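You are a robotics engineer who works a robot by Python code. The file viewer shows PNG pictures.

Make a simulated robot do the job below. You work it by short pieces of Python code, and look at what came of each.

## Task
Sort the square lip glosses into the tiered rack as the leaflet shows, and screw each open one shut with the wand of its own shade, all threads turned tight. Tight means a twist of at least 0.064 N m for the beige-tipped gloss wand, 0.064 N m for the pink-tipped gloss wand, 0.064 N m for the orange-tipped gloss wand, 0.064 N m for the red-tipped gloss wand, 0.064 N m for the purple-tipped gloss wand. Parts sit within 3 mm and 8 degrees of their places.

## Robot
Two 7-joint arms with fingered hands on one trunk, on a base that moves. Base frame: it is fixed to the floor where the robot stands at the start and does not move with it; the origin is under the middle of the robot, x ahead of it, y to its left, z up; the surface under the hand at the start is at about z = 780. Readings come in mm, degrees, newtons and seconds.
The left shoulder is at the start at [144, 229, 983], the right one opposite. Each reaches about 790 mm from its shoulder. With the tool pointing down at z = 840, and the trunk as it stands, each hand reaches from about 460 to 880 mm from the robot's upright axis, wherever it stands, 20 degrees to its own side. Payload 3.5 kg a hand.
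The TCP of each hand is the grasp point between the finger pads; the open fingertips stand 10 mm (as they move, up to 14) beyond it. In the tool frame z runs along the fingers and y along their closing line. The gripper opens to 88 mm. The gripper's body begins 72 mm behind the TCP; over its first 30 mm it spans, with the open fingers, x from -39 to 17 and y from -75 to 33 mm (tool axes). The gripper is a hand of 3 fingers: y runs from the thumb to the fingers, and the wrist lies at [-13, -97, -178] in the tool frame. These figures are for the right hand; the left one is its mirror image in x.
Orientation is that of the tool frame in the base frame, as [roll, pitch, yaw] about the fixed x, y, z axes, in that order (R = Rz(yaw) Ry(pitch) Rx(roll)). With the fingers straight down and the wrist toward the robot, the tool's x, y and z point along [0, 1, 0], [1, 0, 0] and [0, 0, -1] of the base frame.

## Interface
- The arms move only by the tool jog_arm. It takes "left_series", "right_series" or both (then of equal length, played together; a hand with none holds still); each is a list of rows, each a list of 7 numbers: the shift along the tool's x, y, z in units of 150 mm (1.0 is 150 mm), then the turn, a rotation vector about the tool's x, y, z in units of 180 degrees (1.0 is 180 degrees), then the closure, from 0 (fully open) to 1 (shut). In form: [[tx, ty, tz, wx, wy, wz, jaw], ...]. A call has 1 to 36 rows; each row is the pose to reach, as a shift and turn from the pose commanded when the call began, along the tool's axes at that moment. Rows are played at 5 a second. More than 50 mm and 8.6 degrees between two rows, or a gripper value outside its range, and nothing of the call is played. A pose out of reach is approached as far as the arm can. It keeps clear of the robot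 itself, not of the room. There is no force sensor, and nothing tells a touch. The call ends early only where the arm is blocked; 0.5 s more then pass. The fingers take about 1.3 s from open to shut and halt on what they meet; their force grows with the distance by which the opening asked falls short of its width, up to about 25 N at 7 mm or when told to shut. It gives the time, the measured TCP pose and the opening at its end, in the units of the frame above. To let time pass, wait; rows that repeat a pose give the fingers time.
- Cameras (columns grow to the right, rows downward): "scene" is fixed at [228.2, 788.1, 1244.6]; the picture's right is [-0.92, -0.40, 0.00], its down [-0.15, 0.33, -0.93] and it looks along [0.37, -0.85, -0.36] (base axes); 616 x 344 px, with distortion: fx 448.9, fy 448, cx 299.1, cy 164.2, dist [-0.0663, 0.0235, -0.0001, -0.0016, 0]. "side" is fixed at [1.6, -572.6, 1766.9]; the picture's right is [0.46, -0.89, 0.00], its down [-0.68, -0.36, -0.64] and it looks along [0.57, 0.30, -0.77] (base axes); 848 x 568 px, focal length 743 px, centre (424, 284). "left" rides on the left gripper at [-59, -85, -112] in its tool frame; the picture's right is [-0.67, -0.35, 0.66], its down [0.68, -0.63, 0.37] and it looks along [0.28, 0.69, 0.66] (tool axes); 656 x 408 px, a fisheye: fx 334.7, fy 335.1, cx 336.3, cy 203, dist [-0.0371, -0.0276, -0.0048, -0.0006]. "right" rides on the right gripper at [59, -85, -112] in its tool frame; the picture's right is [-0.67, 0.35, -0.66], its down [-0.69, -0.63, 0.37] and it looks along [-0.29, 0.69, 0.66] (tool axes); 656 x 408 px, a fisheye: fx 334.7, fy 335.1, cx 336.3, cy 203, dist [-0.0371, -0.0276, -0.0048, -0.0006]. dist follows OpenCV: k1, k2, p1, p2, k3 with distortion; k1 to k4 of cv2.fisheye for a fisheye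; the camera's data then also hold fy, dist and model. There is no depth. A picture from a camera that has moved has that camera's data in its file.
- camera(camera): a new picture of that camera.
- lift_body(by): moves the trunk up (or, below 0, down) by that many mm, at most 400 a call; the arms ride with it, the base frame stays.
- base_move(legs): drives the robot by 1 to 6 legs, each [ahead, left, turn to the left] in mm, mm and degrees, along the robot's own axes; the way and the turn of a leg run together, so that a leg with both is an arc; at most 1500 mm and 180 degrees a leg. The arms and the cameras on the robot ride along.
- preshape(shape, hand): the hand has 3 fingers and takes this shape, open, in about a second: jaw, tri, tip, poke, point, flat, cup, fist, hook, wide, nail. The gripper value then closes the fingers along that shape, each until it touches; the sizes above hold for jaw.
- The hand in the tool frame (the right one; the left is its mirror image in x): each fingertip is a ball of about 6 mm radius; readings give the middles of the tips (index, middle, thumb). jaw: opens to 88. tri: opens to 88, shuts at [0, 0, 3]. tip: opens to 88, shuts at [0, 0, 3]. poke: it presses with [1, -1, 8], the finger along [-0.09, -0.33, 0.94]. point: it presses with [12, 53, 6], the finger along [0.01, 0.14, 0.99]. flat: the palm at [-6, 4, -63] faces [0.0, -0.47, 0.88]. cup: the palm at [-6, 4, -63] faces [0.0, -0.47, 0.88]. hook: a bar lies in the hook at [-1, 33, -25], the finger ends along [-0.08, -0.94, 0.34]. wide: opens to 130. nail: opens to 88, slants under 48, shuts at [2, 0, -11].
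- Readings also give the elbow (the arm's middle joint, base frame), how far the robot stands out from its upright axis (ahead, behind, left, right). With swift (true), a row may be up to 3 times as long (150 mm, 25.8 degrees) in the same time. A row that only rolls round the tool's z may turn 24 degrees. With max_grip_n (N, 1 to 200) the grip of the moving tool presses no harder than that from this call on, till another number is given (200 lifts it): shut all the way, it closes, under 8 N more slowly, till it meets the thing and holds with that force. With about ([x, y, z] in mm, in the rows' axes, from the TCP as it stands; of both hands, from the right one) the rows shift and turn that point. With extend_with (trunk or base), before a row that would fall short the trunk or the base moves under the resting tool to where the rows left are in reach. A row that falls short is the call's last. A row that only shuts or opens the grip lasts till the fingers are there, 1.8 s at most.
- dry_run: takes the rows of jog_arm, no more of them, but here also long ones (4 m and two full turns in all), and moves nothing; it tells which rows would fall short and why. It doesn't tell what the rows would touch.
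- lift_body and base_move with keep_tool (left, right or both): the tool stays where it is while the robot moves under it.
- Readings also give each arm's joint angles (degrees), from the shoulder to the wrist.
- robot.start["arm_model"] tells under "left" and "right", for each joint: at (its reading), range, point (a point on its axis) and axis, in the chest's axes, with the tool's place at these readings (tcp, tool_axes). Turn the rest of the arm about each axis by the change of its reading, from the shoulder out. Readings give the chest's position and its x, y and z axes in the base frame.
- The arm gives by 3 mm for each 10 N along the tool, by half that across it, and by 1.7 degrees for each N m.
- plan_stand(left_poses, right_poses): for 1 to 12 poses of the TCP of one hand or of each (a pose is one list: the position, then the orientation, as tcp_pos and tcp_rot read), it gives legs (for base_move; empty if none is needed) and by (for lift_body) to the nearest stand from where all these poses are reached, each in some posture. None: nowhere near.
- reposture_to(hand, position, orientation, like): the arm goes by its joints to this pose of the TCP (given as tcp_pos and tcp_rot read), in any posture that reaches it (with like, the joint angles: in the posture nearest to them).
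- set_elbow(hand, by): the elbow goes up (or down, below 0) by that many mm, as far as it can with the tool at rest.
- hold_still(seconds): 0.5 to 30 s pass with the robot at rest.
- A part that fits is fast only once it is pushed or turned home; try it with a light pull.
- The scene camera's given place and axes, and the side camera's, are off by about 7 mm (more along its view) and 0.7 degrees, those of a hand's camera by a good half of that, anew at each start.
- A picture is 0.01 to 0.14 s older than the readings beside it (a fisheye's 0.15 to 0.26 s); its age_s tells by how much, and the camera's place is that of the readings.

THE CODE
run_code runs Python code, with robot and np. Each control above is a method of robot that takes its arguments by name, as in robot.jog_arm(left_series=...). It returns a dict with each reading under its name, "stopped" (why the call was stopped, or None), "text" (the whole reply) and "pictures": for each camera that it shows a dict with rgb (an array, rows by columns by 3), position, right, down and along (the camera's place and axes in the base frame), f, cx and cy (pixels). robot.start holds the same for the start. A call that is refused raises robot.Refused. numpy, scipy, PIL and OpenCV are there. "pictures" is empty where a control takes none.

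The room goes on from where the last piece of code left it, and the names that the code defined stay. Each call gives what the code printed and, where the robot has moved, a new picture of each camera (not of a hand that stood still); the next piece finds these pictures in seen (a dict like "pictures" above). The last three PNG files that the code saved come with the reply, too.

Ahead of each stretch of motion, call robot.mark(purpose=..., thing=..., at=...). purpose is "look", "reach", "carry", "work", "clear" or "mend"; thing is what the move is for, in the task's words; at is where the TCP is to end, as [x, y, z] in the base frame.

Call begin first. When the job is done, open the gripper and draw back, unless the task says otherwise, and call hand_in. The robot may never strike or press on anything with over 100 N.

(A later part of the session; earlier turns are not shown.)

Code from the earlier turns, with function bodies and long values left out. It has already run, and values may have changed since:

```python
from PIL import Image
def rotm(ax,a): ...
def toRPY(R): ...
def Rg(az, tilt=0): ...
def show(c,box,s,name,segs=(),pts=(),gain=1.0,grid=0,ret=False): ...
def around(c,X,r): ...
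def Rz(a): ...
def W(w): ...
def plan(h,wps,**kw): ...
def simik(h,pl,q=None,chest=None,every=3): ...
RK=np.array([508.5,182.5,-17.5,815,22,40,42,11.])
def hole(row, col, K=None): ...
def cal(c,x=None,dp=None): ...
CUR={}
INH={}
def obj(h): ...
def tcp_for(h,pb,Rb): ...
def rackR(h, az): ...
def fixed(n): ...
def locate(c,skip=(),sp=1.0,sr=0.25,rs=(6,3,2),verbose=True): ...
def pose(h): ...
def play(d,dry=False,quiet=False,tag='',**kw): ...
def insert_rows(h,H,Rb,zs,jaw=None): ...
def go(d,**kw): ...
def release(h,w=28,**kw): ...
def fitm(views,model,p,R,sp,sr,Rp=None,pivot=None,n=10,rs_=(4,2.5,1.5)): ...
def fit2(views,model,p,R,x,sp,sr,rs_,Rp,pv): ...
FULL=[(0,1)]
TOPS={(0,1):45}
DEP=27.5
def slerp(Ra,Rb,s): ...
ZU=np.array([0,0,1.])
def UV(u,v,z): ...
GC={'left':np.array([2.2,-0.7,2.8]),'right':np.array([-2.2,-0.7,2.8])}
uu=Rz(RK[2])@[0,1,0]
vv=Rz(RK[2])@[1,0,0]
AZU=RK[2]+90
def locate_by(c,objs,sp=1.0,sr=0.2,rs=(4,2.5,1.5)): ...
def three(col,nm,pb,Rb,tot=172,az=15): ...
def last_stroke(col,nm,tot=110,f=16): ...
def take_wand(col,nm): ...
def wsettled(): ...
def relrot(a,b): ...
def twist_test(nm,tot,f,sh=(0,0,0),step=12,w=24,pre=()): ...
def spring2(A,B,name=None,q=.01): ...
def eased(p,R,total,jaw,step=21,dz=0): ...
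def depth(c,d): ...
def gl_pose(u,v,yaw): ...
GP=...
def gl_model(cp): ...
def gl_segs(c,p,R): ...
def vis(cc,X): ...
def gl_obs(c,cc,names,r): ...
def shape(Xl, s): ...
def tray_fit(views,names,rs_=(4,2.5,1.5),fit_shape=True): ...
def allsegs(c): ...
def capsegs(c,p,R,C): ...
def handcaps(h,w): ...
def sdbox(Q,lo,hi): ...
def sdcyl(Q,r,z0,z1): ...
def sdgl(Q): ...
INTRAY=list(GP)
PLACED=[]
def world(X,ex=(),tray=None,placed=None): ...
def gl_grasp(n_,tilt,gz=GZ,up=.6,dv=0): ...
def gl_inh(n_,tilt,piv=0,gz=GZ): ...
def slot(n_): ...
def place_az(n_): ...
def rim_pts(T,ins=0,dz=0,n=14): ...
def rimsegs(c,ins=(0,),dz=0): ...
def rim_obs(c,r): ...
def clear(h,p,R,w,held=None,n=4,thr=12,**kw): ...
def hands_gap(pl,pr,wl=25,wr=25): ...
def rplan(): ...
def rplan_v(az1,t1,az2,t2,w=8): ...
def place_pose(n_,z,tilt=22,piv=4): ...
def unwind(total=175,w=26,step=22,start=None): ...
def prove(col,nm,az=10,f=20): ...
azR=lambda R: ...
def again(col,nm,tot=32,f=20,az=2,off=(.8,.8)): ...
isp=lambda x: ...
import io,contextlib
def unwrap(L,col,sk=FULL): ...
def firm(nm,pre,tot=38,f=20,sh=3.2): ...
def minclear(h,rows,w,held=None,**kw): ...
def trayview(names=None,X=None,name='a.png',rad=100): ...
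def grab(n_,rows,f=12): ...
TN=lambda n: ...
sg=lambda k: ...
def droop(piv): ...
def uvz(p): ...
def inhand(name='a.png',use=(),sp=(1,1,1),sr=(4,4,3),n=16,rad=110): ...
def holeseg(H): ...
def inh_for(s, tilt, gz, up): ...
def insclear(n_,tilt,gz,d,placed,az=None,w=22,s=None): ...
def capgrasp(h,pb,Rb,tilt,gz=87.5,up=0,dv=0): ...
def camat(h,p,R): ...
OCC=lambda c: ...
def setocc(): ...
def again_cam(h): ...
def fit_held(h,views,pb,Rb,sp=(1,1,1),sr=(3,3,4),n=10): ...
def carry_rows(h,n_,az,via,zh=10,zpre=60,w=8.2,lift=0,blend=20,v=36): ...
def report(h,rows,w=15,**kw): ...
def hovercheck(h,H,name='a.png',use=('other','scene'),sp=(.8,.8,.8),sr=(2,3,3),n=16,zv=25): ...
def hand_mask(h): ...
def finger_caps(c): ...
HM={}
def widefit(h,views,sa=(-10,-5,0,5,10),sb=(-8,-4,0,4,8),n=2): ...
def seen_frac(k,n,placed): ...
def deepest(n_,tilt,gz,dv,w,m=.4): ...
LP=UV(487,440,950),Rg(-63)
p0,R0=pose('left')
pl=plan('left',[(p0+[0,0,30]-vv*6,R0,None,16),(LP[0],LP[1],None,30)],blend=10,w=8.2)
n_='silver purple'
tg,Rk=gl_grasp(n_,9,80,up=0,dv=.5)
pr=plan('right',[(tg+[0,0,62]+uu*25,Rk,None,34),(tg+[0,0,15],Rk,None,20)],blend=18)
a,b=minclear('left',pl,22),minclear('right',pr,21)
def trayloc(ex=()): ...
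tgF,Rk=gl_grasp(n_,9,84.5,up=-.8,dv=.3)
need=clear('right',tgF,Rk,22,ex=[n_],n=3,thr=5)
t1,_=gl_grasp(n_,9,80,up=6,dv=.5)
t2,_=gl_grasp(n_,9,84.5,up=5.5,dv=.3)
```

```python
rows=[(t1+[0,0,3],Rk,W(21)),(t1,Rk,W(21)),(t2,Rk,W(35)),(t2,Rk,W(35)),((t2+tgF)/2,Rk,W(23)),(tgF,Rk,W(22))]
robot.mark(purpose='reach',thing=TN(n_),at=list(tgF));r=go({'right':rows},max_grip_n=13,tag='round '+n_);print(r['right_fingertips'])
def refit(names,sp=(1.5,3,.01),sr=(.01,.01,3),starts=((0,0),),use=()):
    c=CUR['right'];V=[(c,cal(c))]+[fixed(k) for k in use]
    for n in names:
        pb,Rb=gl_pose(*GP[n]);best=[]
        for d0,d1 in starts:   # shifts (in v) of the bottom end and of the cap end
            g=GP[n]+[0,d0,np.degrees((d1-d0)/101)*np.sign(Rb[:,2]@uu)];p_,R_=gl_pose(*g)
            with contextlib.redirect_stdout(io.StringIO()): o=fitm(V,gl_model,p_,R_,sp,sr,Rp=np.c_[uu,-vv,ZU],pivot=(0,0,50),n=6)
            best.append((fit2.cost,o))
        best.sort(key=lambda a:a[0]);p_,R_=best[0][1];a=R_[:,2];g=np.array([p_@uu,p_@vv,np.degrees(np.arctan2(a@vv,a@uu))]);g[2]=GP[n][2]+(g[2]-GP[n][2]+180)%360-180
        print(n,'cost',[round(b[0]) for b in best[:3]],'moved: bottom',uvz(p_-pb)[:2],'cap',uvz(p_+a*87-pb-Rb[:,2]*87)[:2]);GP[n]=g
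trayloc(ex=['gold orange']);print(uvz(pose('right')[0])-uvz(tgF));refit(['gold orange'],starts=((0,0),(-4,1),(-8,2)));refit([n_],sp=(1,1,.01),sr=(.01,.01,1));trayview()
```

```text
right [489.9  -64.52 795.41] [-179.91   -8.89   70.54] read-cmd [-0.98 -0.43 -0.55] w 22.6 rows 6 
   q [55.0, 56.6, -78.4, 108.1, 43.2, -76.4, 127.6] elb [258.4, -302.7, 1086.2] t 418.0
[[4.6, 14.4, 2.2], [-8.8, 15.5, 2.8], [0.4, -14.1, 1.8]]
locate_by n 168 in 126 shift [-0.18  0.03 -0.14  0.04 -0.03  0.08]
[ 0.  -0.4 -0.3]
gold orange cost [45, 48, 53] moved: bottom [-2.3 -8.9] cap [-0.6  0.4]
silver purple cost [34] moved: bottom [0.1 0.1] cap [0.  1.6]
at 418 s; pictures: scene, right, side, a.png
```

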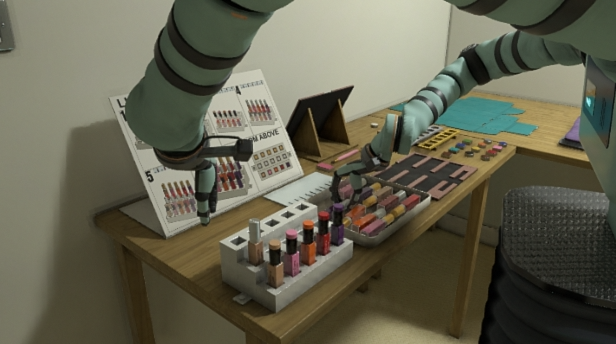

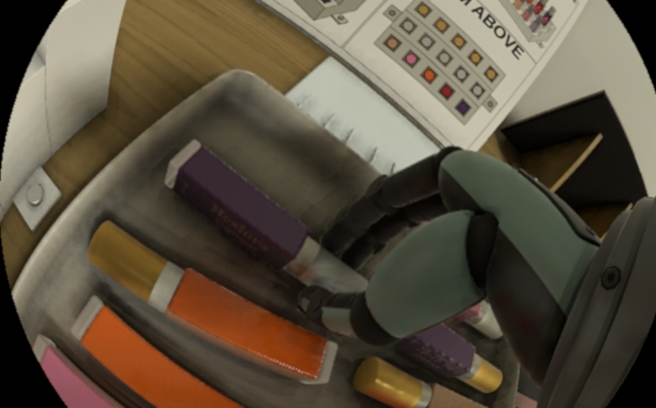

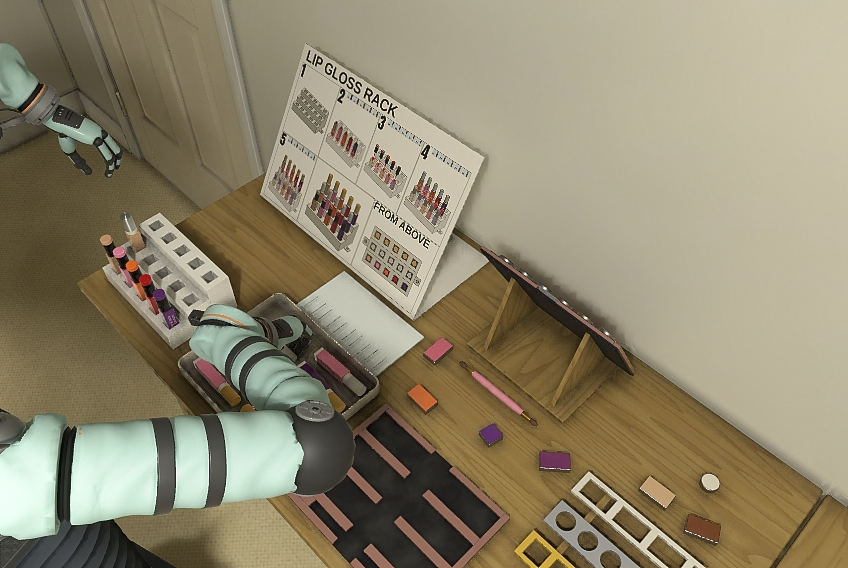

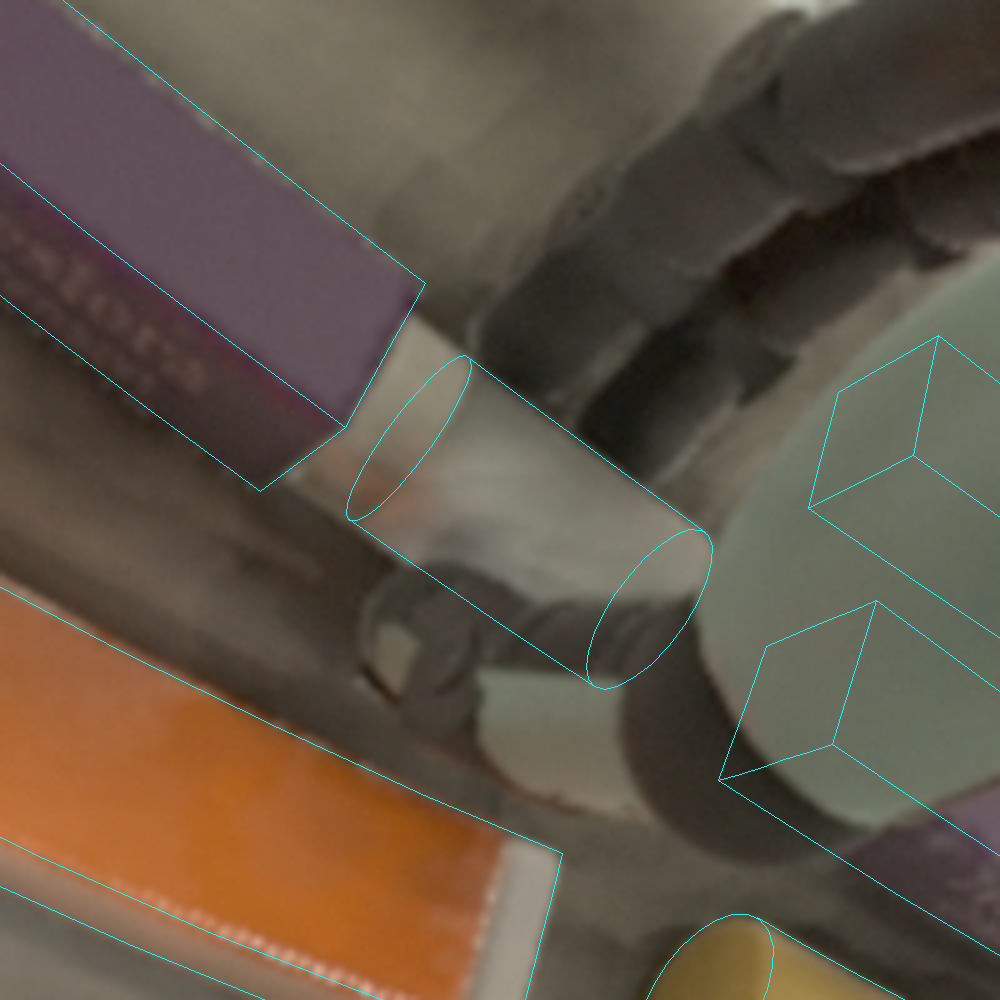

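```python
def closeon(n_,f=13,rows=None):
    p,R=pose('right');r=go({'right':(rows or [])+[((rows[-1][0] if rows else p),(rows[-1][1] if rows else R),1.)]},max_grip_n=f,tag='grip '+n_);print(r['right_fingertips'])
    if len(INTRAY)>2: trayloc(ex=[n_])
    c=CUR['right'];o=fit_held('right',[(c,cal(c))],*gl_pose(*GP[n_]),sp=(.3,1.2,.8),sr=(2,.7,3),n=10);cc=cal(c)
    show(cc,around(cc,o[0]+o[1][:,2]*60,110),4,'a.png',gl_segs(cc,*o),gain=1.5)
closeon(n_)
```

```text
right [489.67 -64.41 795.18] [-179.88   -8.87   70.58] read-cmd [-0.63 -0.27 -0.22] w 18.2 rows 1 
   q [54.9, 56.5, -78.4, 108.1, 43.2, -76.4, 127.7] elb [258.4, -302.7, 1086.2] t 418.9
[[3.7, 14.2, 3.4], [-9.0, 14.3, 3.0], [0.0, -11.1, 1.6]]
locate_by n 191 in 153 shift [-0.29  0.52 -0.53 -0.    0.    0.14]
fit n 46/62 in 34 x [-0.02 -1.31 -0.04 -1.94  0.15 -2.8 ] sd [0.27 0.31 0.13 0.38 0.41 0.78] costs [np.float64(34.4), np.float64(34.4), np.float64(45.7), np.float64(45.8)]
in hand [81.23  4.35 14.43] axis [-98.73  -1.91 -15.75] xaxis [ 15.65   4.67 -98.66]
pitch 9.1 tips (along, past the axis, side): [[78.1, 1.3, -11.3], [90.7, 2.9, -11.7], [82.5, 0.1, 13.9]]
at 419 s; pictures: scene, right, side, a.png
```

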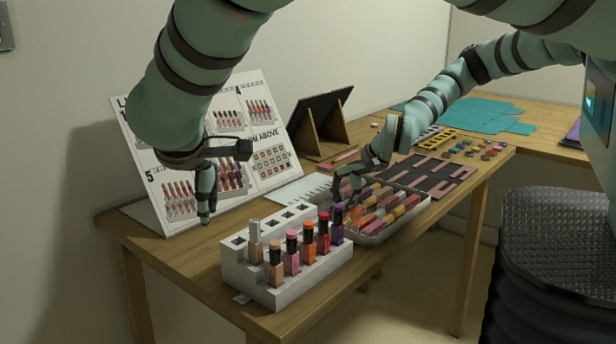

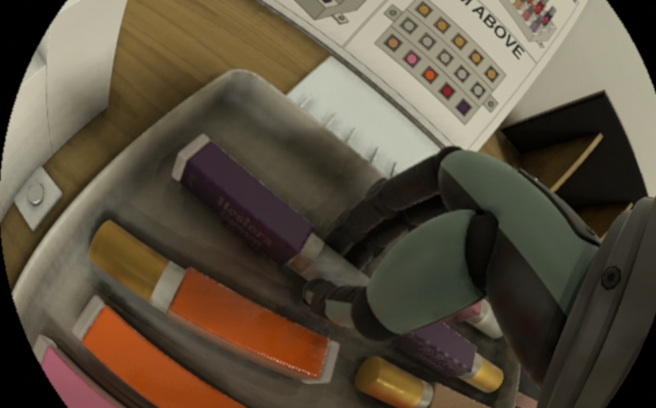

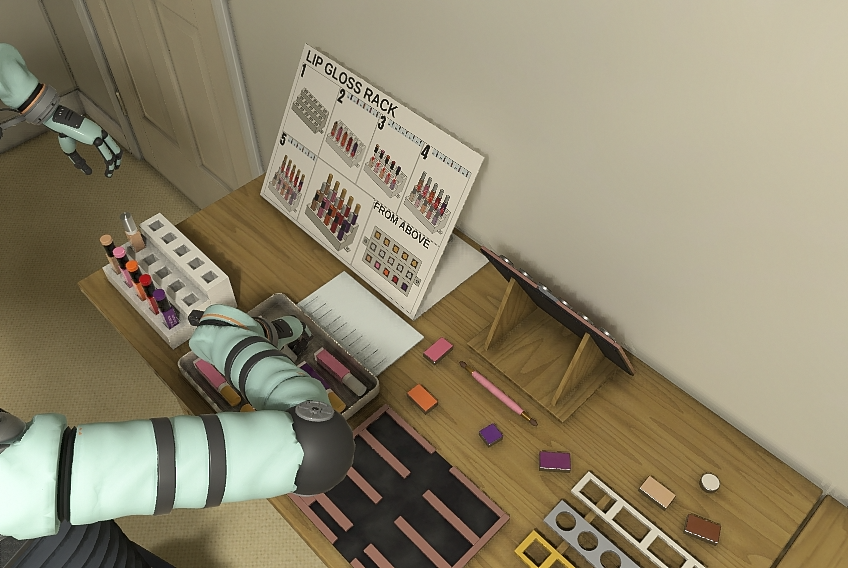

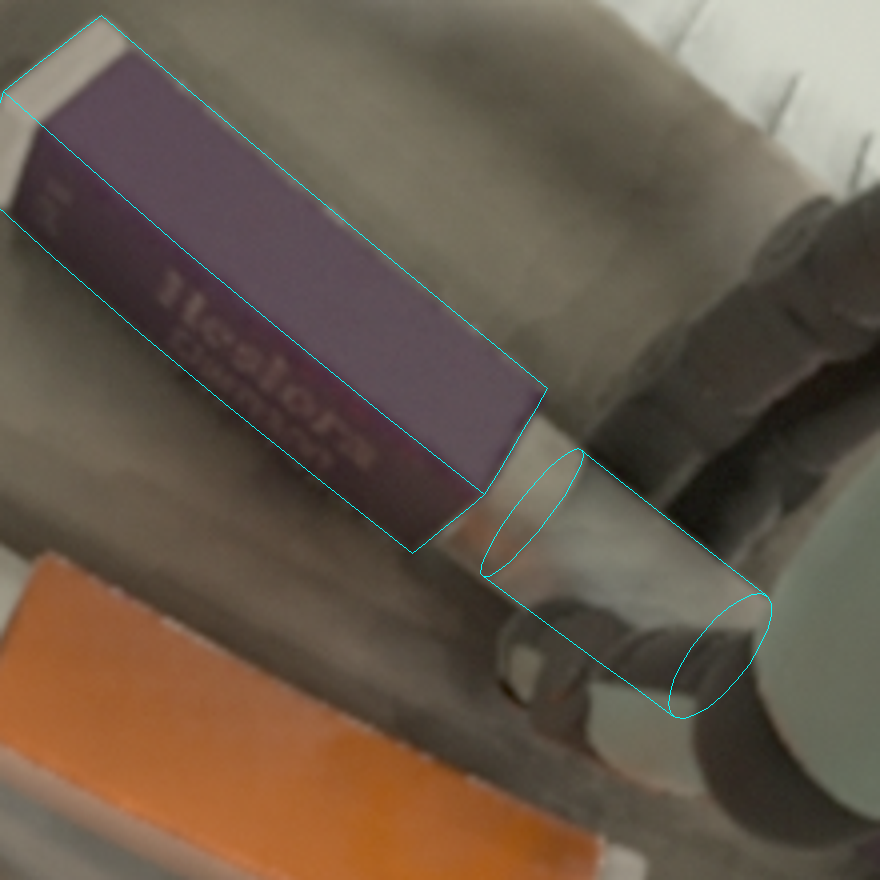

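```python
def droop(piv,h='right'):
    b,M=INH[h];g=GC[h];Q=rotm([0,1,0],np.radians(piv)*np.sign(M[0,2]));INH[h]=(g+Q@(b-g),Q@M)
def erect_rows(n_,end,az,piv=8,lift=13,zb=(812,826),w=8.3):
    # stand the gloss up; its foot goes from where it lies to end (u,v,z)
    k=INH['right'];p0,R0=pose('right');b0=p0+R0@k[0];droop(piv);R1=tcp_for('right',b0,rackR('right',az))[1];b1=INH['right'][0];INH['right']=k;E=UV(*end)
    wp=[(p0+[0,0,lift],R0,None,11)]
    for s,f,z in((.2,.05,zb[0]),(.45,.25,zb[1]),(.72,.6,(zb[1]+E[2])/2+3),(1,1,E[2])):
        R=slerp(R0,R1,s);B=b0+(E-b0)*f;B[2]=z;wp.append((B-R@(k[0]+(b1-k[0])*min(1,s*1.5)),R,None,40))
    return plan('right',wp,blend=10,w=w)
def span(rows,pivs=(0,8,16),**kw):
    k=INH['right']
    for pv in pivs:
        droop(pv);print(pv,minclear('right',rows,15,held=INH['right'],**kw));INH['right']=k
INTRAY.remove(n_)
rows=erect_rows(n_,(185,455,850),AZU);report('right',rows);span(rows[2:]);simik('right',rows);r=play({'right':rows},dry=True)
```

```text
[ 87.1 485.9 797.9] [169.4 492.7 796.2] [(5.4, 'thumb', 'gold orange'), (11.9, 'gloss', 'wall')]
[ 87.4 486.7 807. ] [169.7 493.4 805.3] [(11.0, 'thumb', 'gold orange'), (11.7, 'gloss', 'wall')]
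[ 88.7 491.2 816.6] [171.  491.3 809.3] [(10.7, 'gloss', 'wall')]
[ 90.3 496.7 825.9] [171.6 490.3 812.4] [(11.0, 'gloss', 'wall')]
[ 92.6 501.5 835.6] [171.8 489.1 815.4] [(12.2, 'gloss', 'wall')]
[ 97.3 503.5 846.3] [173.4 486.  819.3] [(13.3, 'gloss', 'wall')]
[103.  504.4 857.5] [175.1 482.5 823.6] [(15.5, 'gloss', 'wall')]
[108.6 505.3 868.7] [175.9 480.  827.9] []
[115.  504.8 879.4] [176.6 477.  831.9] []
[122.9 500.9 888.8] [178.3 471.6 834.9] []
[131.2 496.3 898. ] [179.8 466.6 838.1] []
[139.5 491.7 907.2] [180.8 462.6 841.8] []
[147.8 486.4 915.3] [181.6 459.  845. ] []
[156.  479.  920.2] [182.1 454.2 845.8] []
[164.1 471.  924.2] [182.6 449.9 846.5] []
[172.3 463.1 928.2] [183.3 446.4 848. ] []
[179.6 456.  931.7] [184.1 444.  850.1] []
[182.2 453.5 933. ] [184.5 443.3 851. ] []
0 ([10.7, 11.0, 12.2, 13.3, 15.5, 18.9, 22.5, 25.1, 28.2, 32.1, 35.6, 36.6, 36.4, 34.9, 33.6, 33.1], (10.7, 'gloss', 'wall'))
8 ([11.6, 11.6, 11.7, 11.1, 11.8, 14.4, 17.6, 20.1, 23.3, 27.5, 31.6, 33.3, 34.9, 35.4, 33.2, 32.3], (11.1, 'gloss', 'wall'))
16 ([14.3, 14.8, 15.4, 14.3, 13.0, 13.9, 16.0, 17.7, 20.6, 24.9, 29.3, 31.6, 33.8, 36.0, 33.0, 31.8], (13.0, 'gloss', 'wall'))
0 [490. -64. 798.] [ 50.  55. -71. 108.  43. -78. 123.] 0.0 36 [ 245. -303. 1065.]
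3 [501. -64. 826.] [ 43.  52. -60. 110.  38. -86. 107.] 0.0 34 [ 231. -299. 1040.]
6 [512. -54. 858.] [ 43.  51. -60. 114.  28. -87.  89.] 0.0 30 [ 233. -293. 1035.]
9 [515. -34. 889.] [ 45.  51. -63. 118.  18. -86.  73.] 0.0 26 [ 239. -291. 1039.]
12 [508.  -6. 915.] [ 48.  51. -68. 122.   8. -82.  56.] 0.0 22 [ 246. -290. 1046.]
15 [493.  24. 928.] [ 50.  52. -74. 125.  -1. -75.  38.] 0.0 19 [ 250. -290. 1053.]
17 [487.  37. 933.] [ 50.  52. -75. 125.  -4. -71.  30.] 0.0 19 [ 250. -290. 1053.]
at 419 s; pictures: scene, side
```

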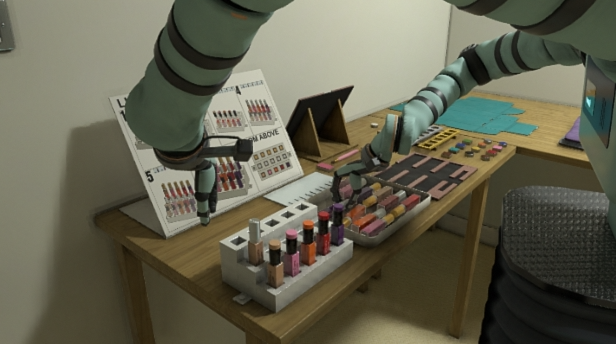

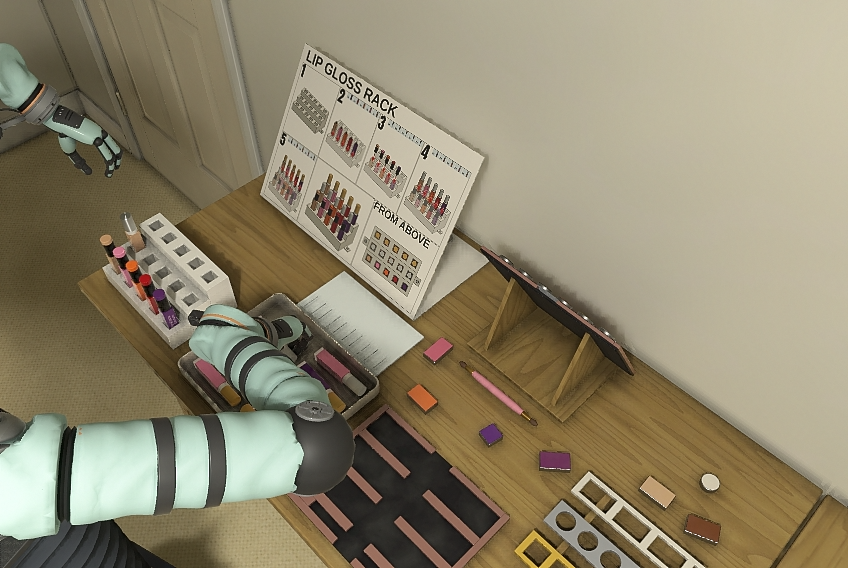

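```python
rows=erect_rows(n_,(198,442,850),AZU);span(rows[2:],(0,16));H=hole(*slot(n_))
robot.mark(purpose='carry',thing=TN(n_),at=list(H+[0,0,58]));r=go({'right':rows},tag='upright '+n_);print(r['right_fingertips'])
def measure(h,H,use=('other','scene'),sa=(-6,-3,0,3,6),sb=(-8,-4,0,4,8),**kw):
    ot='left' if h=='right' else 'right';HM.clear();HM[h]=hand_mask(h);cc=locate(CUR[h],skip=FULL,verbose=False);oo=again_cam(ot)
    V=[(CUR[h],cc)]+[(CUR[ot],oo) if k=='other' else fixed(k) for k in use];widefit(h,V,sa,sb);hovercheck(h,H,use=use,n=8,sr=(1.5,1.5,2.5),**kw)
droop(7);measure('right',H)
```

```text
0 ([10.5, 10.6, 11.6, 12.3, 14.3, 17.7, 21.3, 24.0, 27.3, 31.4, 31.3, 28.7, 26.9, 25.7, 24.9, 24.7], (10.5, 'gloss', 'wall'))
16 ([14.1, 14.4, 14.7, 13.0, 11.1, 11.5, 13.4, 15.0, 18.2, 22.9, 27.9, 30.7, 28.9, 24.5, 20.3, 18.8], (11.1, 'gloss', 'wall'))
right [478.16  50.86 934.45] [-176.18   72.83  168.59] read-cmd [-0.76 -2.34  1.6 ] w 17.9 rows 18 
   q [84.1, 47.0, -112.4, 126.9, 5.4, -92.0, 67.2] elb [332.8, -231.2, 1168.8] t 423.0
[[5.4, 14.2, 2.2], [-9.0, 14.3, 3.0], [0.0, -11.1, 1.6]]
locate n 63 in 48 rms px 0.27 shift from first guess [-0.08  0.19 -0.03  0.02 -0.08  0.06]
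[(117, 0, -4), (122, -3, 0), (133, 3, -8), (133, -6, 4), (135, 0, -8)]
in hand [80.15  5.44 19.7 ] axis [-97.78  -2.87 -20.74] xaxis [ 20.54   6.09 -97.68]
locate n 9 in 6 rms px 0.37 shift from first guess [ 0.17 -0.29 -0.07 -0.06 -0.03 -0.08]
locate n 62 in 48 rms px 0.26 shift from first guess [-0.07 -0.03 -0.15 -0.01 -0.07  0.09]
fit n 116/194 in 85 x [-0.28 -0.2   0.03  0.17 -0.2   0.31] sd [0.36 0.3  0.13 0.33 0.39 0.77] costs [np.float64(114.1), np.float64(114.2), np.float64(114.2), np.float64(114.2)]
in hand [80.13  5.4  19.67] axis [-97.87  -2.6  -20.39] xaxis [ 20.22   5.54 -97.78]
pitch 11.8 tips (along, past the axis, side): [[76.5, -1.9, -10.8], [90.4, 1.9, -11.3], [82.5, -1.4, 14.4]]
in rack axes (back,left,up): offset [  6.92 -53.09  15.51] lean [ 5.32 -0.09] turn -0.9
at 423 s; pictures: scene, right, side, a.png
```

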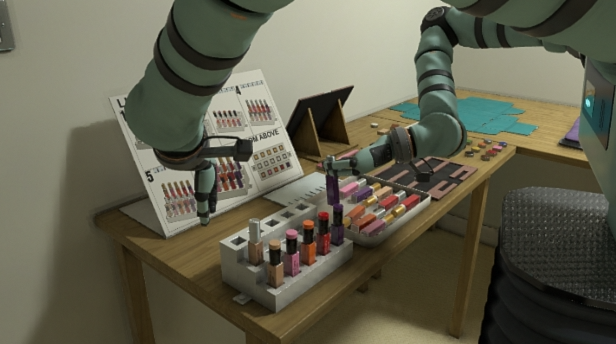

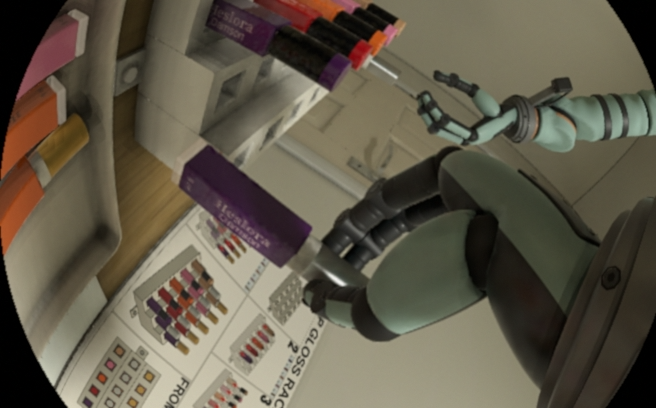

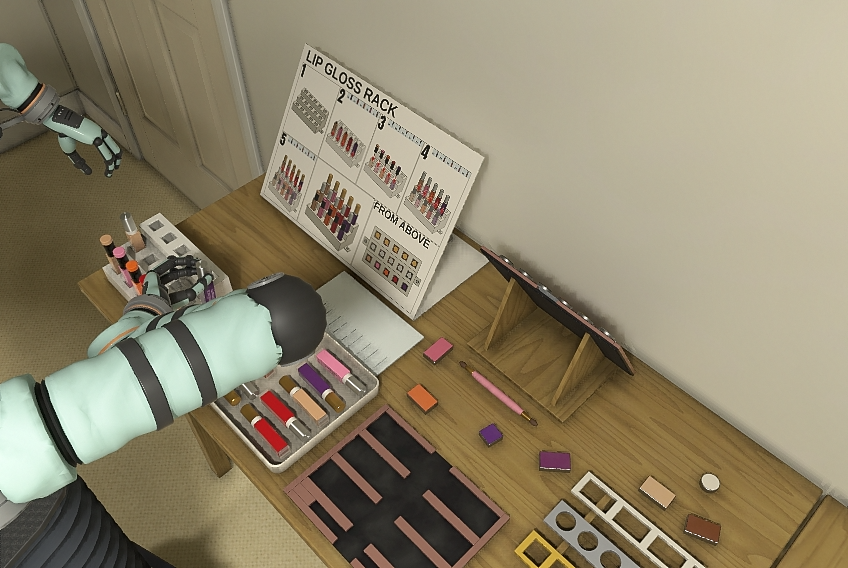

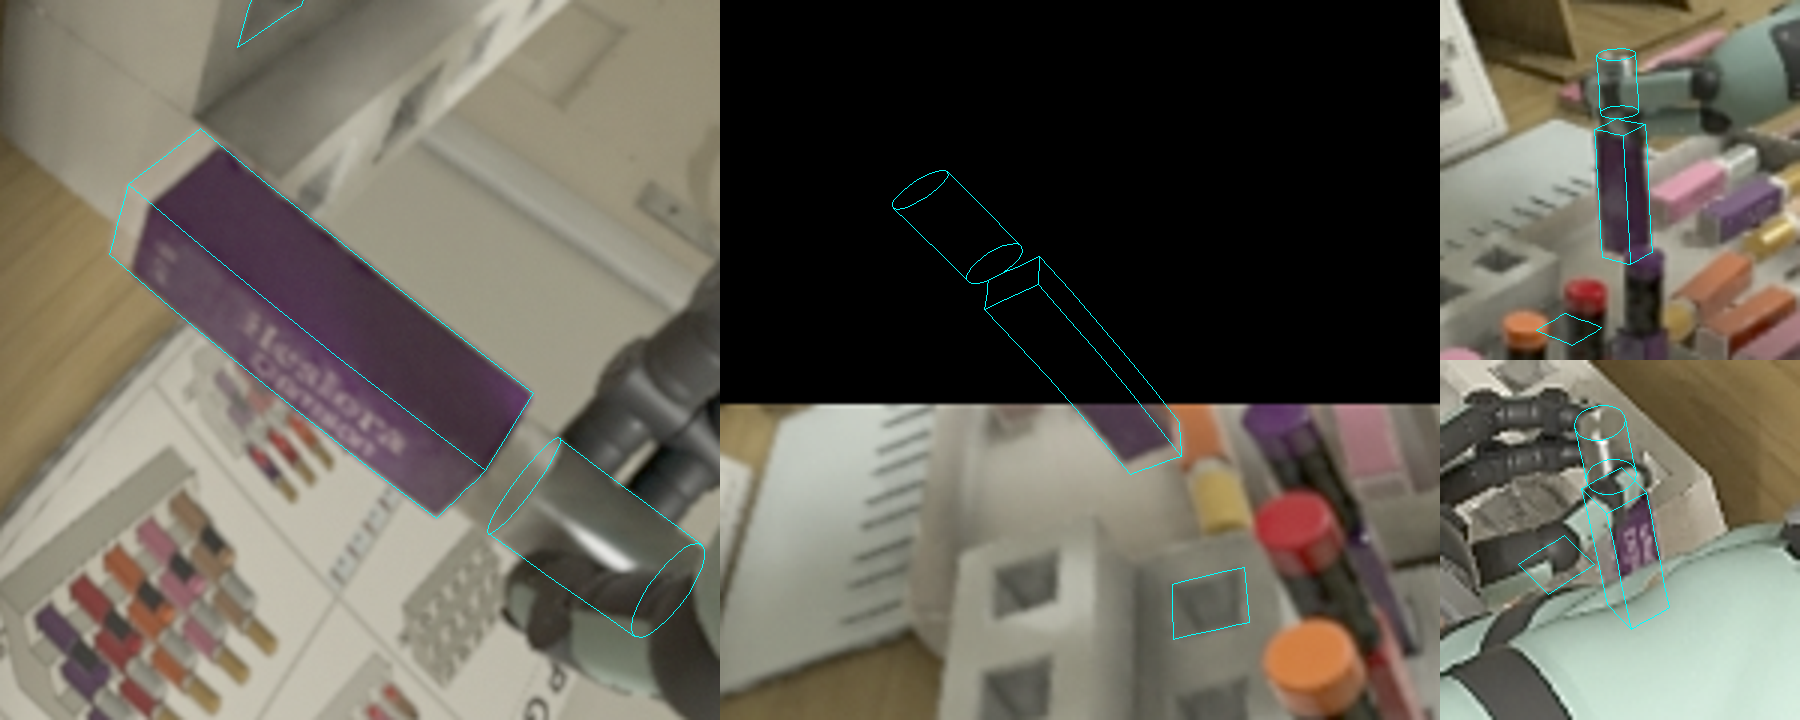

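```python
def tohole(n_,via=(),zh=4,zpre=15,h='right',az=None,v=30,blend=8):
    H=hole(*slot(n_));Rb=rackR(h,place_az(n_) if az is None else az);p1,R1=tcp_for(h,H+[0,0,zh],Rb)
    wp=[(tcp_for(h,UV(*x),Rb)[0],R1,None,v) for x in via]+[(p1+[0,0,zpre-zh],R1,None,v),(p1,R1,None,11)]
    rows=plan(h,wp,blend=blend);mc=minclear(h,rows[:-2],15,held=INH[h]);print(mc,min(hands_gap([pose('left')],rows)));assert mc[1][0]>4
    r=go({h:rows},tag='over hole '+n_);print(r[h+'_fingertips']);HM.clear();HM[h]=hand_mask(h);hovercheck(h,H,n=14,sr=(1.5,1.5,2.5))
    Rb=rackR(h,place_az(n_) if az is None else az);print([(d,clear(h,*tcp_for(h,H-[0,0,d],Rb),21,n=1,thr=99)[0]) for d in(12,15,18,21,24,27)])
tohole(n_)
```

```text
([17.7, 6.4, 8.9], (6.4, 'gloss', 'tier2')) 181
right [480.72 105.61 922.76] [-173.32   78.16  172.02] read-cmd [ 0.35  0.35 -0.6 ] w 17.5 rows 5 
   q [80.1, 35.4, -109.2, 118.4, 6.7, -98.8, 65.0] elb [347.5, -180.8, 1129.8] t 425.0
[[5.4, 14.2, 2.2], [-9.0, 14.3, 3.0], [0.2, -10.6, 1.7]]
few edges 4
locate n 60 in 47 rms px 0.39 shift from first guess [-0.63  0.41  0.28  0.06  0.01 -0.09]
fit n 140/194 in 102 x [-0.09  0.22  0.    1.4  -0.94  2.51] sd [0.3  0.28 0.13 0.3  0.34 0.67] costs [np.float64(100.8), np.float64(100.8), np.float64(100.8), np.float64(100.8)]
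in hand [80.52  3.22 18.25] axis [-98.23  -0.22 -18.7 ] xaxis [ 18.7    1.14 -98.23]
pitch 10.8 tips (along, past the axis, side): [[76.8, -1.7, -11.2], [90.8, 1.8, -11.3], [82.0, -1.2, 13.6]]
in rack axes (back,left,up): offset [-1.27 -1.92  3.72] lean [0.92 1.29] turn 2.4
[(12, (10.3, 'index', 'in03')), (15, (7.6, 'index', 'in03')), (18, (5.1, 'index', 'in03')), (21, (2.7, 'index', 'in03')), (24, (0.7, 'index', 'in03')), (27, (-0.7, 'index', 'in03'))]
at 425 s; pictures: scene, right, side, a.png
```

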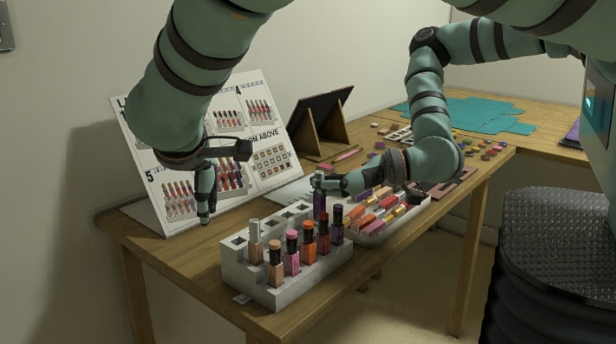

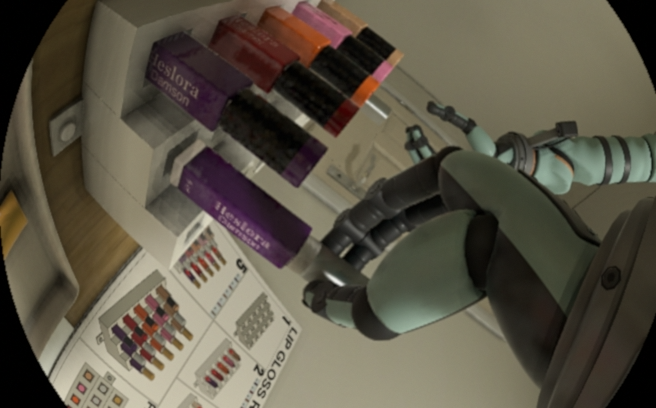

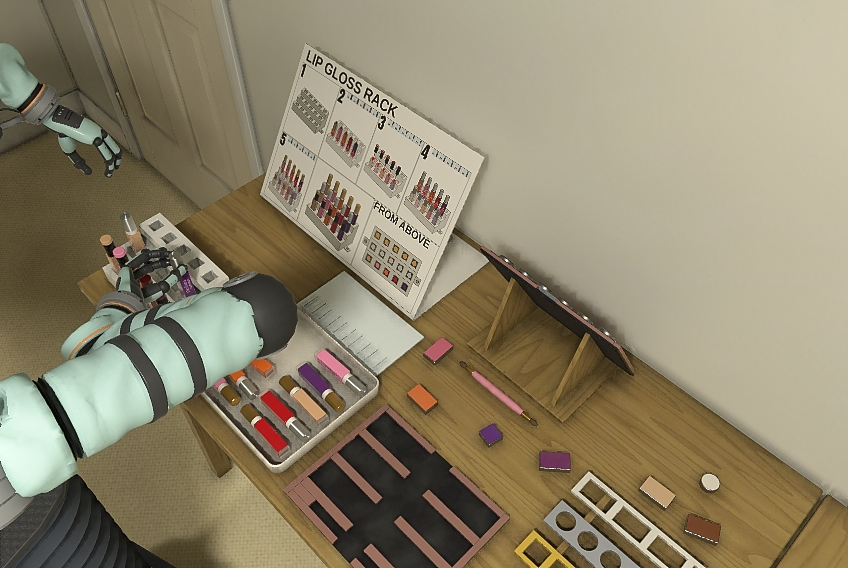

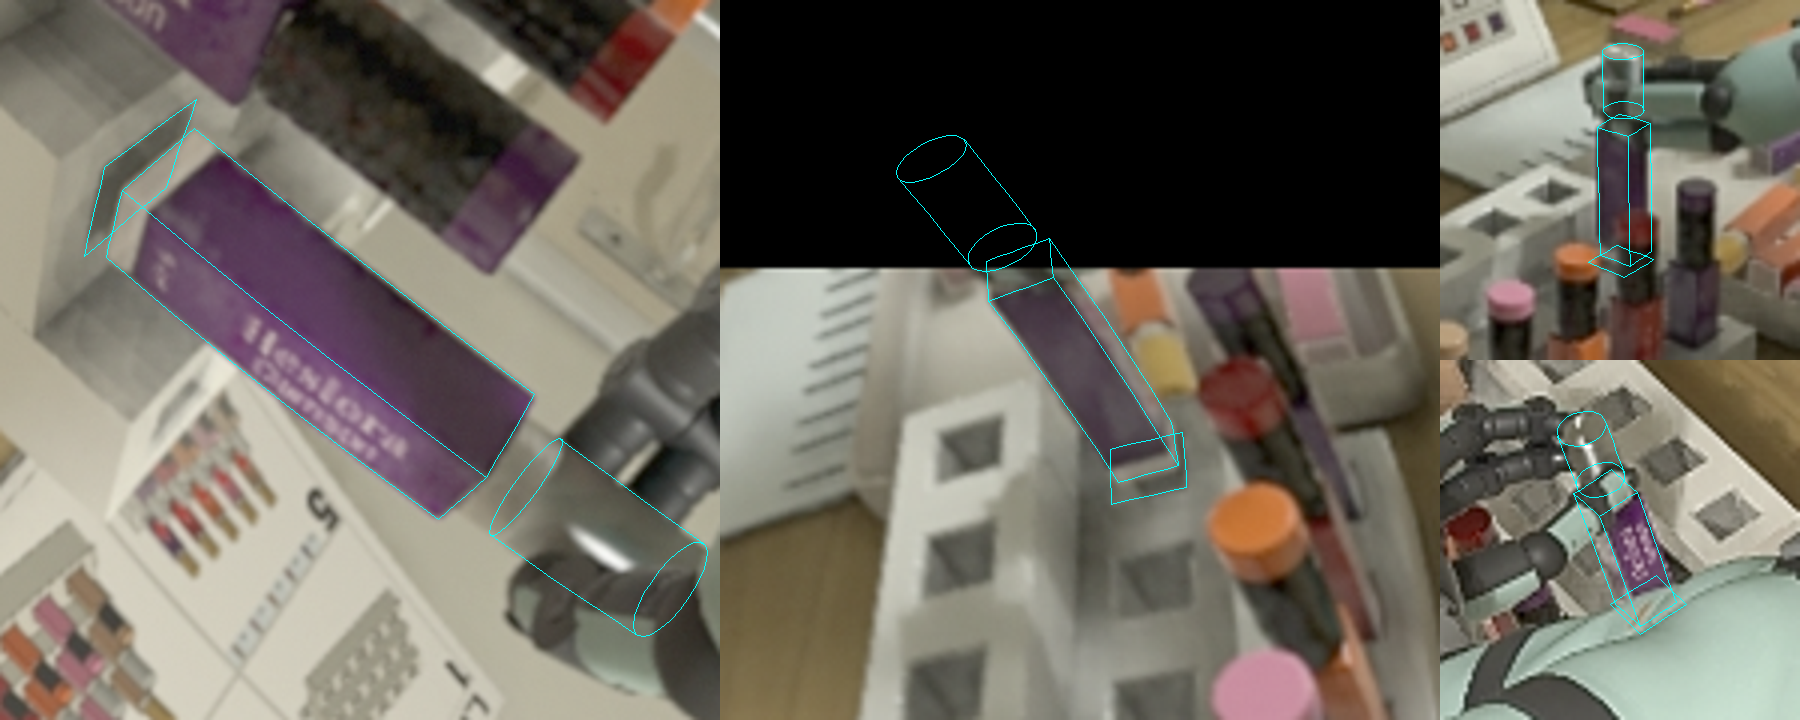

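```python
def enter(n_,zs,h='right',az=None,off=(0,0),n=8):
    H=hole(*slot(n_));Rb=rackR(h,place_az(n_) if az is None else az);rows=insert_rows(h,H+vv*off[0]+uu*off[1],Rb,zs)
    r=go({h:rows},tag='entering '+n_);print(r[h+'_fingertips']);HM.clear();HM[h]=hand_mask(h);hovercheck(h,H,n=n,sr=(1.5,1.5,2.5))
enter(n_,[2.5,-1,-5],off=(-.2,-.3))
```

```text
right [480.36 105.89 913.67] [-179.71   79.08  163.45] read-cmd [ 0.13  0.87 -0.84] w 17.5 rows 3 
   q [77.1, 33.8, -108.0, 116.2, 5.9, -101.7, 65.9] elb [341.8, -176.3, 1109.7] t 425.9
[[5.4, 14.2, 2.2], [-9.0, 14.3, 3.0], [0.2, -10.6, 1.7]]
few edges 4
locate n 57 in 40 rms px 0.31 shift from first guess [-0.24  0.28  0.38  0.06 -0.03 -0.04]
fit n 134/194 in 97 x [ 0.01  0.12 -0.02  0.48 -0.62  1.71] sd [0.29 0.25 0.14 0.28 0.31 0.71] costs [np.float64(105.8), np.float64(106.0), np.float64(106.4), np.float64(106.4)]
in hand [80.74  2.4  17.29] axis [-98.43   0.63 -17.65] xaxis [ 17.63  -1.84 -98.42]
pitch 10.2 tips (along, past the axis, side): [[76.9, -1.6, -11.3], [90.9, 1.8, -11.3], [81.9, -1.1, 13.5]]
in rack axes (back,left,up): offset [-1.43 -0.73 -5.32] lean [0.75 0.43] turn 1.8
at 426 s; pictures: scene, right, side, a.png
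```

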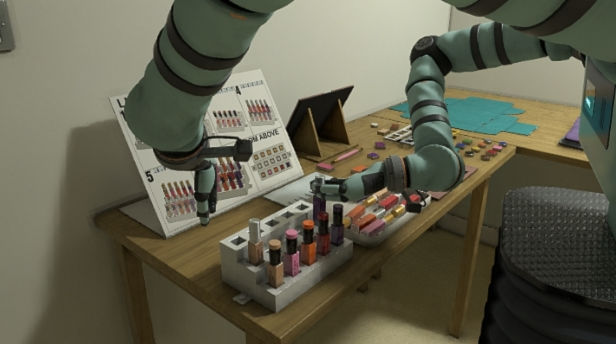

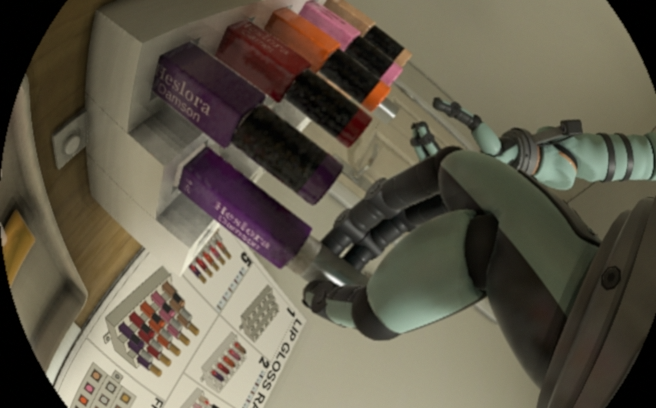

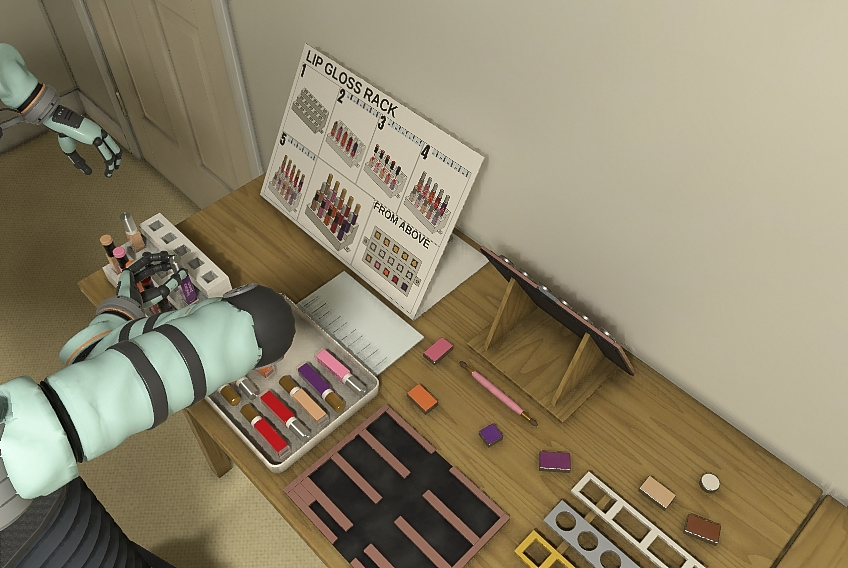

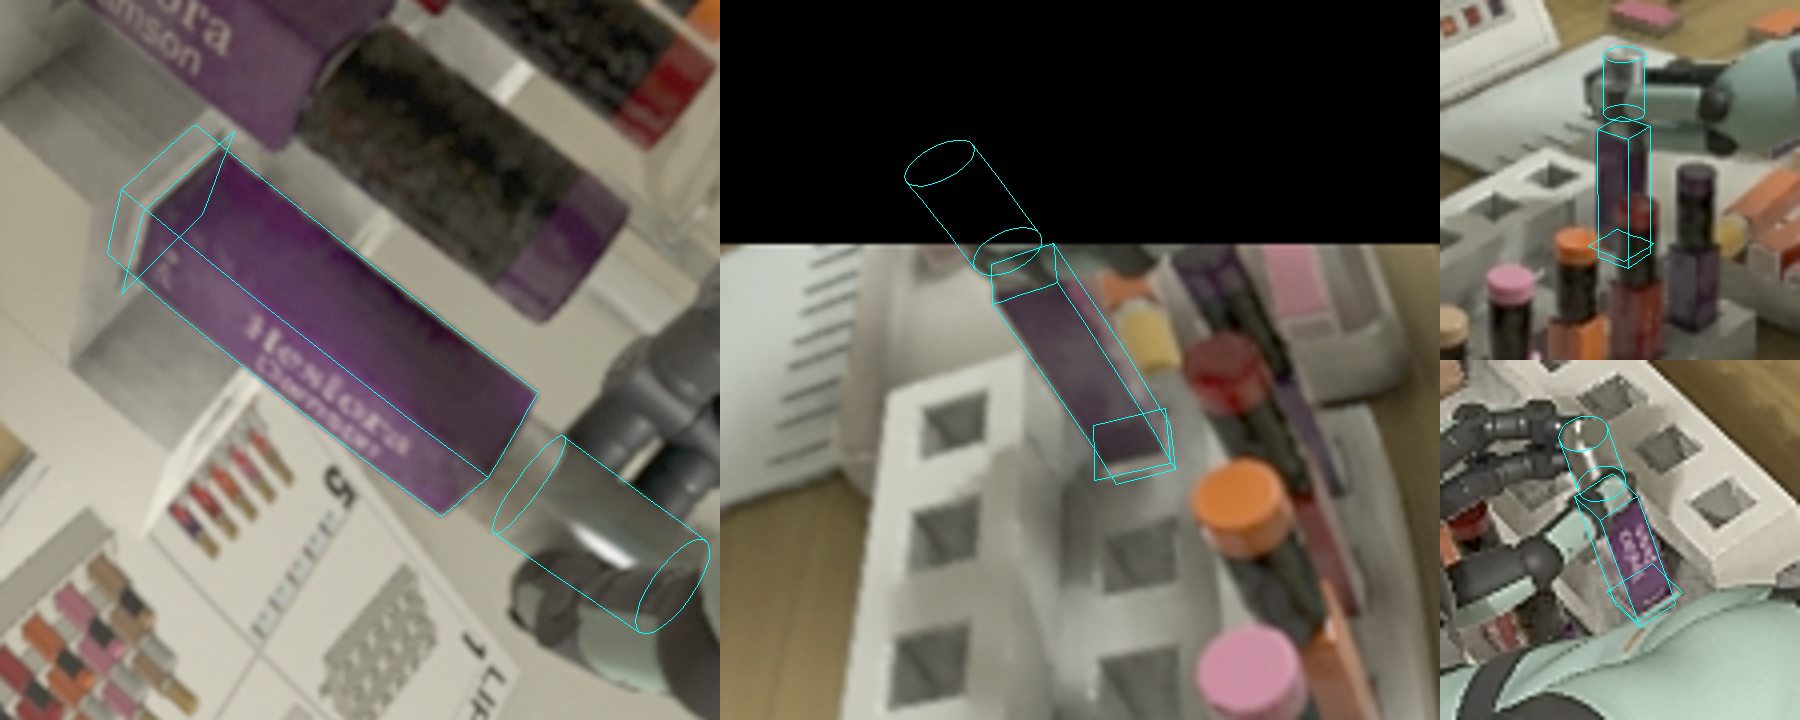

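```python
def seat(n_,d,h='right',az=None,zs=None,w=22):
    H=hole(*slot(n_));Rb=rackR(h,place_az(n_) if az is None else az);z0=(obj(h)[0]-H)[2]
    zs=zs or list(np.linspace(z0,-d+2.5,max(2,int(np.ceil((d+z0-2.5)/8))+1))[1:])+[-d]
    rows=insert_rows(h,H,Rb,zs);print(np.round(zs,1),clear(h,*rows[-1][:2],w,n=2))
    r=go({h:rows},tag='seated '+n_);print(r[h+'_fingertips'])
    assert np.linalg.norm(np.array(r[h+'_tcp_pos'])-rows[-1][0])<4 and r[h+'_grip_width']>9
    robot.mark(purpose='clear',thing=TN(n_),at=list(rows[-1][0]));release(h,w)
    PLACED.append(slot(n_));FULL.append(slot(n_));TOPS[slot(n_)]=75
    HM.clear();HM[h]=hand_mask(h);placedfit(n_,h);setocc()
def placedfit(n_,h='right',name='a.png'):
    H=hole(*slot(n_));ot='left' if h=='right' else 'right';cc=locate(CUR[h],skip=FULL,verbose=False);oo=again_cam(ot);sc=fixed('scene');sd=fixed('side')
    def mdl(cp): return [s for s in gl_model(cp) if s[0][2]>31]
    best=[]
    for dz in(0,4,8):
        with contextlib.redirect_stdout(io.StringIO()): o=fitm([(CUR[h],cc),(CUR[ot],oo),sc],mdl,H+[0,0,dz-DEP],Rz(RK[2]),(.6,.6,2),(1.2,1.2,3),pivot=(0,0,20),n=4)
        best.append((fit2.cost,o))
    best.sort(key=lambda a:a[0]);pb,Rb=best[0][1];print('placed: costs',[round(b[0]) for b in best],'foot',Rz(RK[2]).T@(pb-H),'lean',np.degrees(Rz(RK[2]).T@Rb[:,2])[:2],'turn',round((toRPY(Rb)[2]-RK[2]+45)%90-45,1))
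    hs=lambda k:gl_segs(k,pb,Rb);X=pb+Rb[:,2]*62;o=Image.new('RGB',(1500,600))
    o.paste(show(cc,around(cc,X,100),3,'',hs(cc),gain=1.5,ret=True),(0,0));o.paste(show(oo,around(oo,X,75),4,'',hs(oo),gain=1.5,ret=True),(600,0))
    for i,(_,k) in enumerate((sc,sd)): o.paste(show(k,around(k,X,37),4,'',hs(k),gain=1.3,ret=True),(1200,300*i))
    o.save(name)
seat(n_,21)
for gz in(80,84,88):
    print(gz,[(dv,deepest('silver red',9,gz,dv,21)) for dv in(-1,0,1)],clear('right',*gl_grasp('silver red',9,gz,up=-.8),22,ex=['silver red'],thr=4))
```

```text
[-11.9 -18.5 -21. ] [(1.7, 'index', 'in03'), (8.0, 'index', 'in04')]
right [480.43 106.37 898.42] [178.22  79.93 159.62] read-cmd [-0.68  1.04  1.41] w 16.6 rows 3 
   q [74.6, 31.3, -108.2, 112.7, 5.5, -104.3, 67.3] elb [339.7, -166.5, 1095.0] t 427.0
[[6.2, 13.5, 3.2], [-9.0, 14.3, 3.0], [0.2, -10.6, 1.7]]
right [480.32 106.56 898.57] [178.39  79.98 159.78] read-cmd [-0.34  0.59  0.46] w 20.2 rows 1 
   q [74.6, 31.3, -108.3, 112.6, 5.4, -104.2, 67.3] elb [339.7, -166.5, 1095.0] t 427.8
few edges 0
locate n 53 in 40 rms px 0.22 shift from first guess [ 0.2  -0.28 -0.06 -0.01 -0.11  0.17]
placed: costs [72, 74, 83] foot [  0.21   0.11 -27.63] lean [0.78 0.85] turn -1.7
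80 [(-1, (np.float64(4.5), 'middle', 'gold beige')), (0, (np.float64(5.5), 'middle', 'gold beige')), (1, (np.float64(6.5), 'middle', 'gold beige'))] [(-3.2, 'middle', 'gold beige'), (-0.5, 'thumb', 'gold red')]
84 [(-1, (np.float64(4.5), 'middle', 'gold beige')), (0, (np.float64(5.5), 'middle', 'gold beige')), (1, (np.float64(7.0), 'middle tip', 'gold beige'))] [(-3.3, 'middle', 'gold beige'), (-0.3, 'thumb', 'gold red')]
88 [(-1, (np.float64(4.5), 'middle', 'gold beige')), (0, (np.float64(6.0), 'middle', 'gold beige')), (1, (np.float64(7.0), 'middle tip', 'gold beige'))] [(-3.4, 'middle', 'gold beige'), (-0.2, 'thumb', 'gold red')]
at 428 s; pictures: scene, right, side, a.png
```

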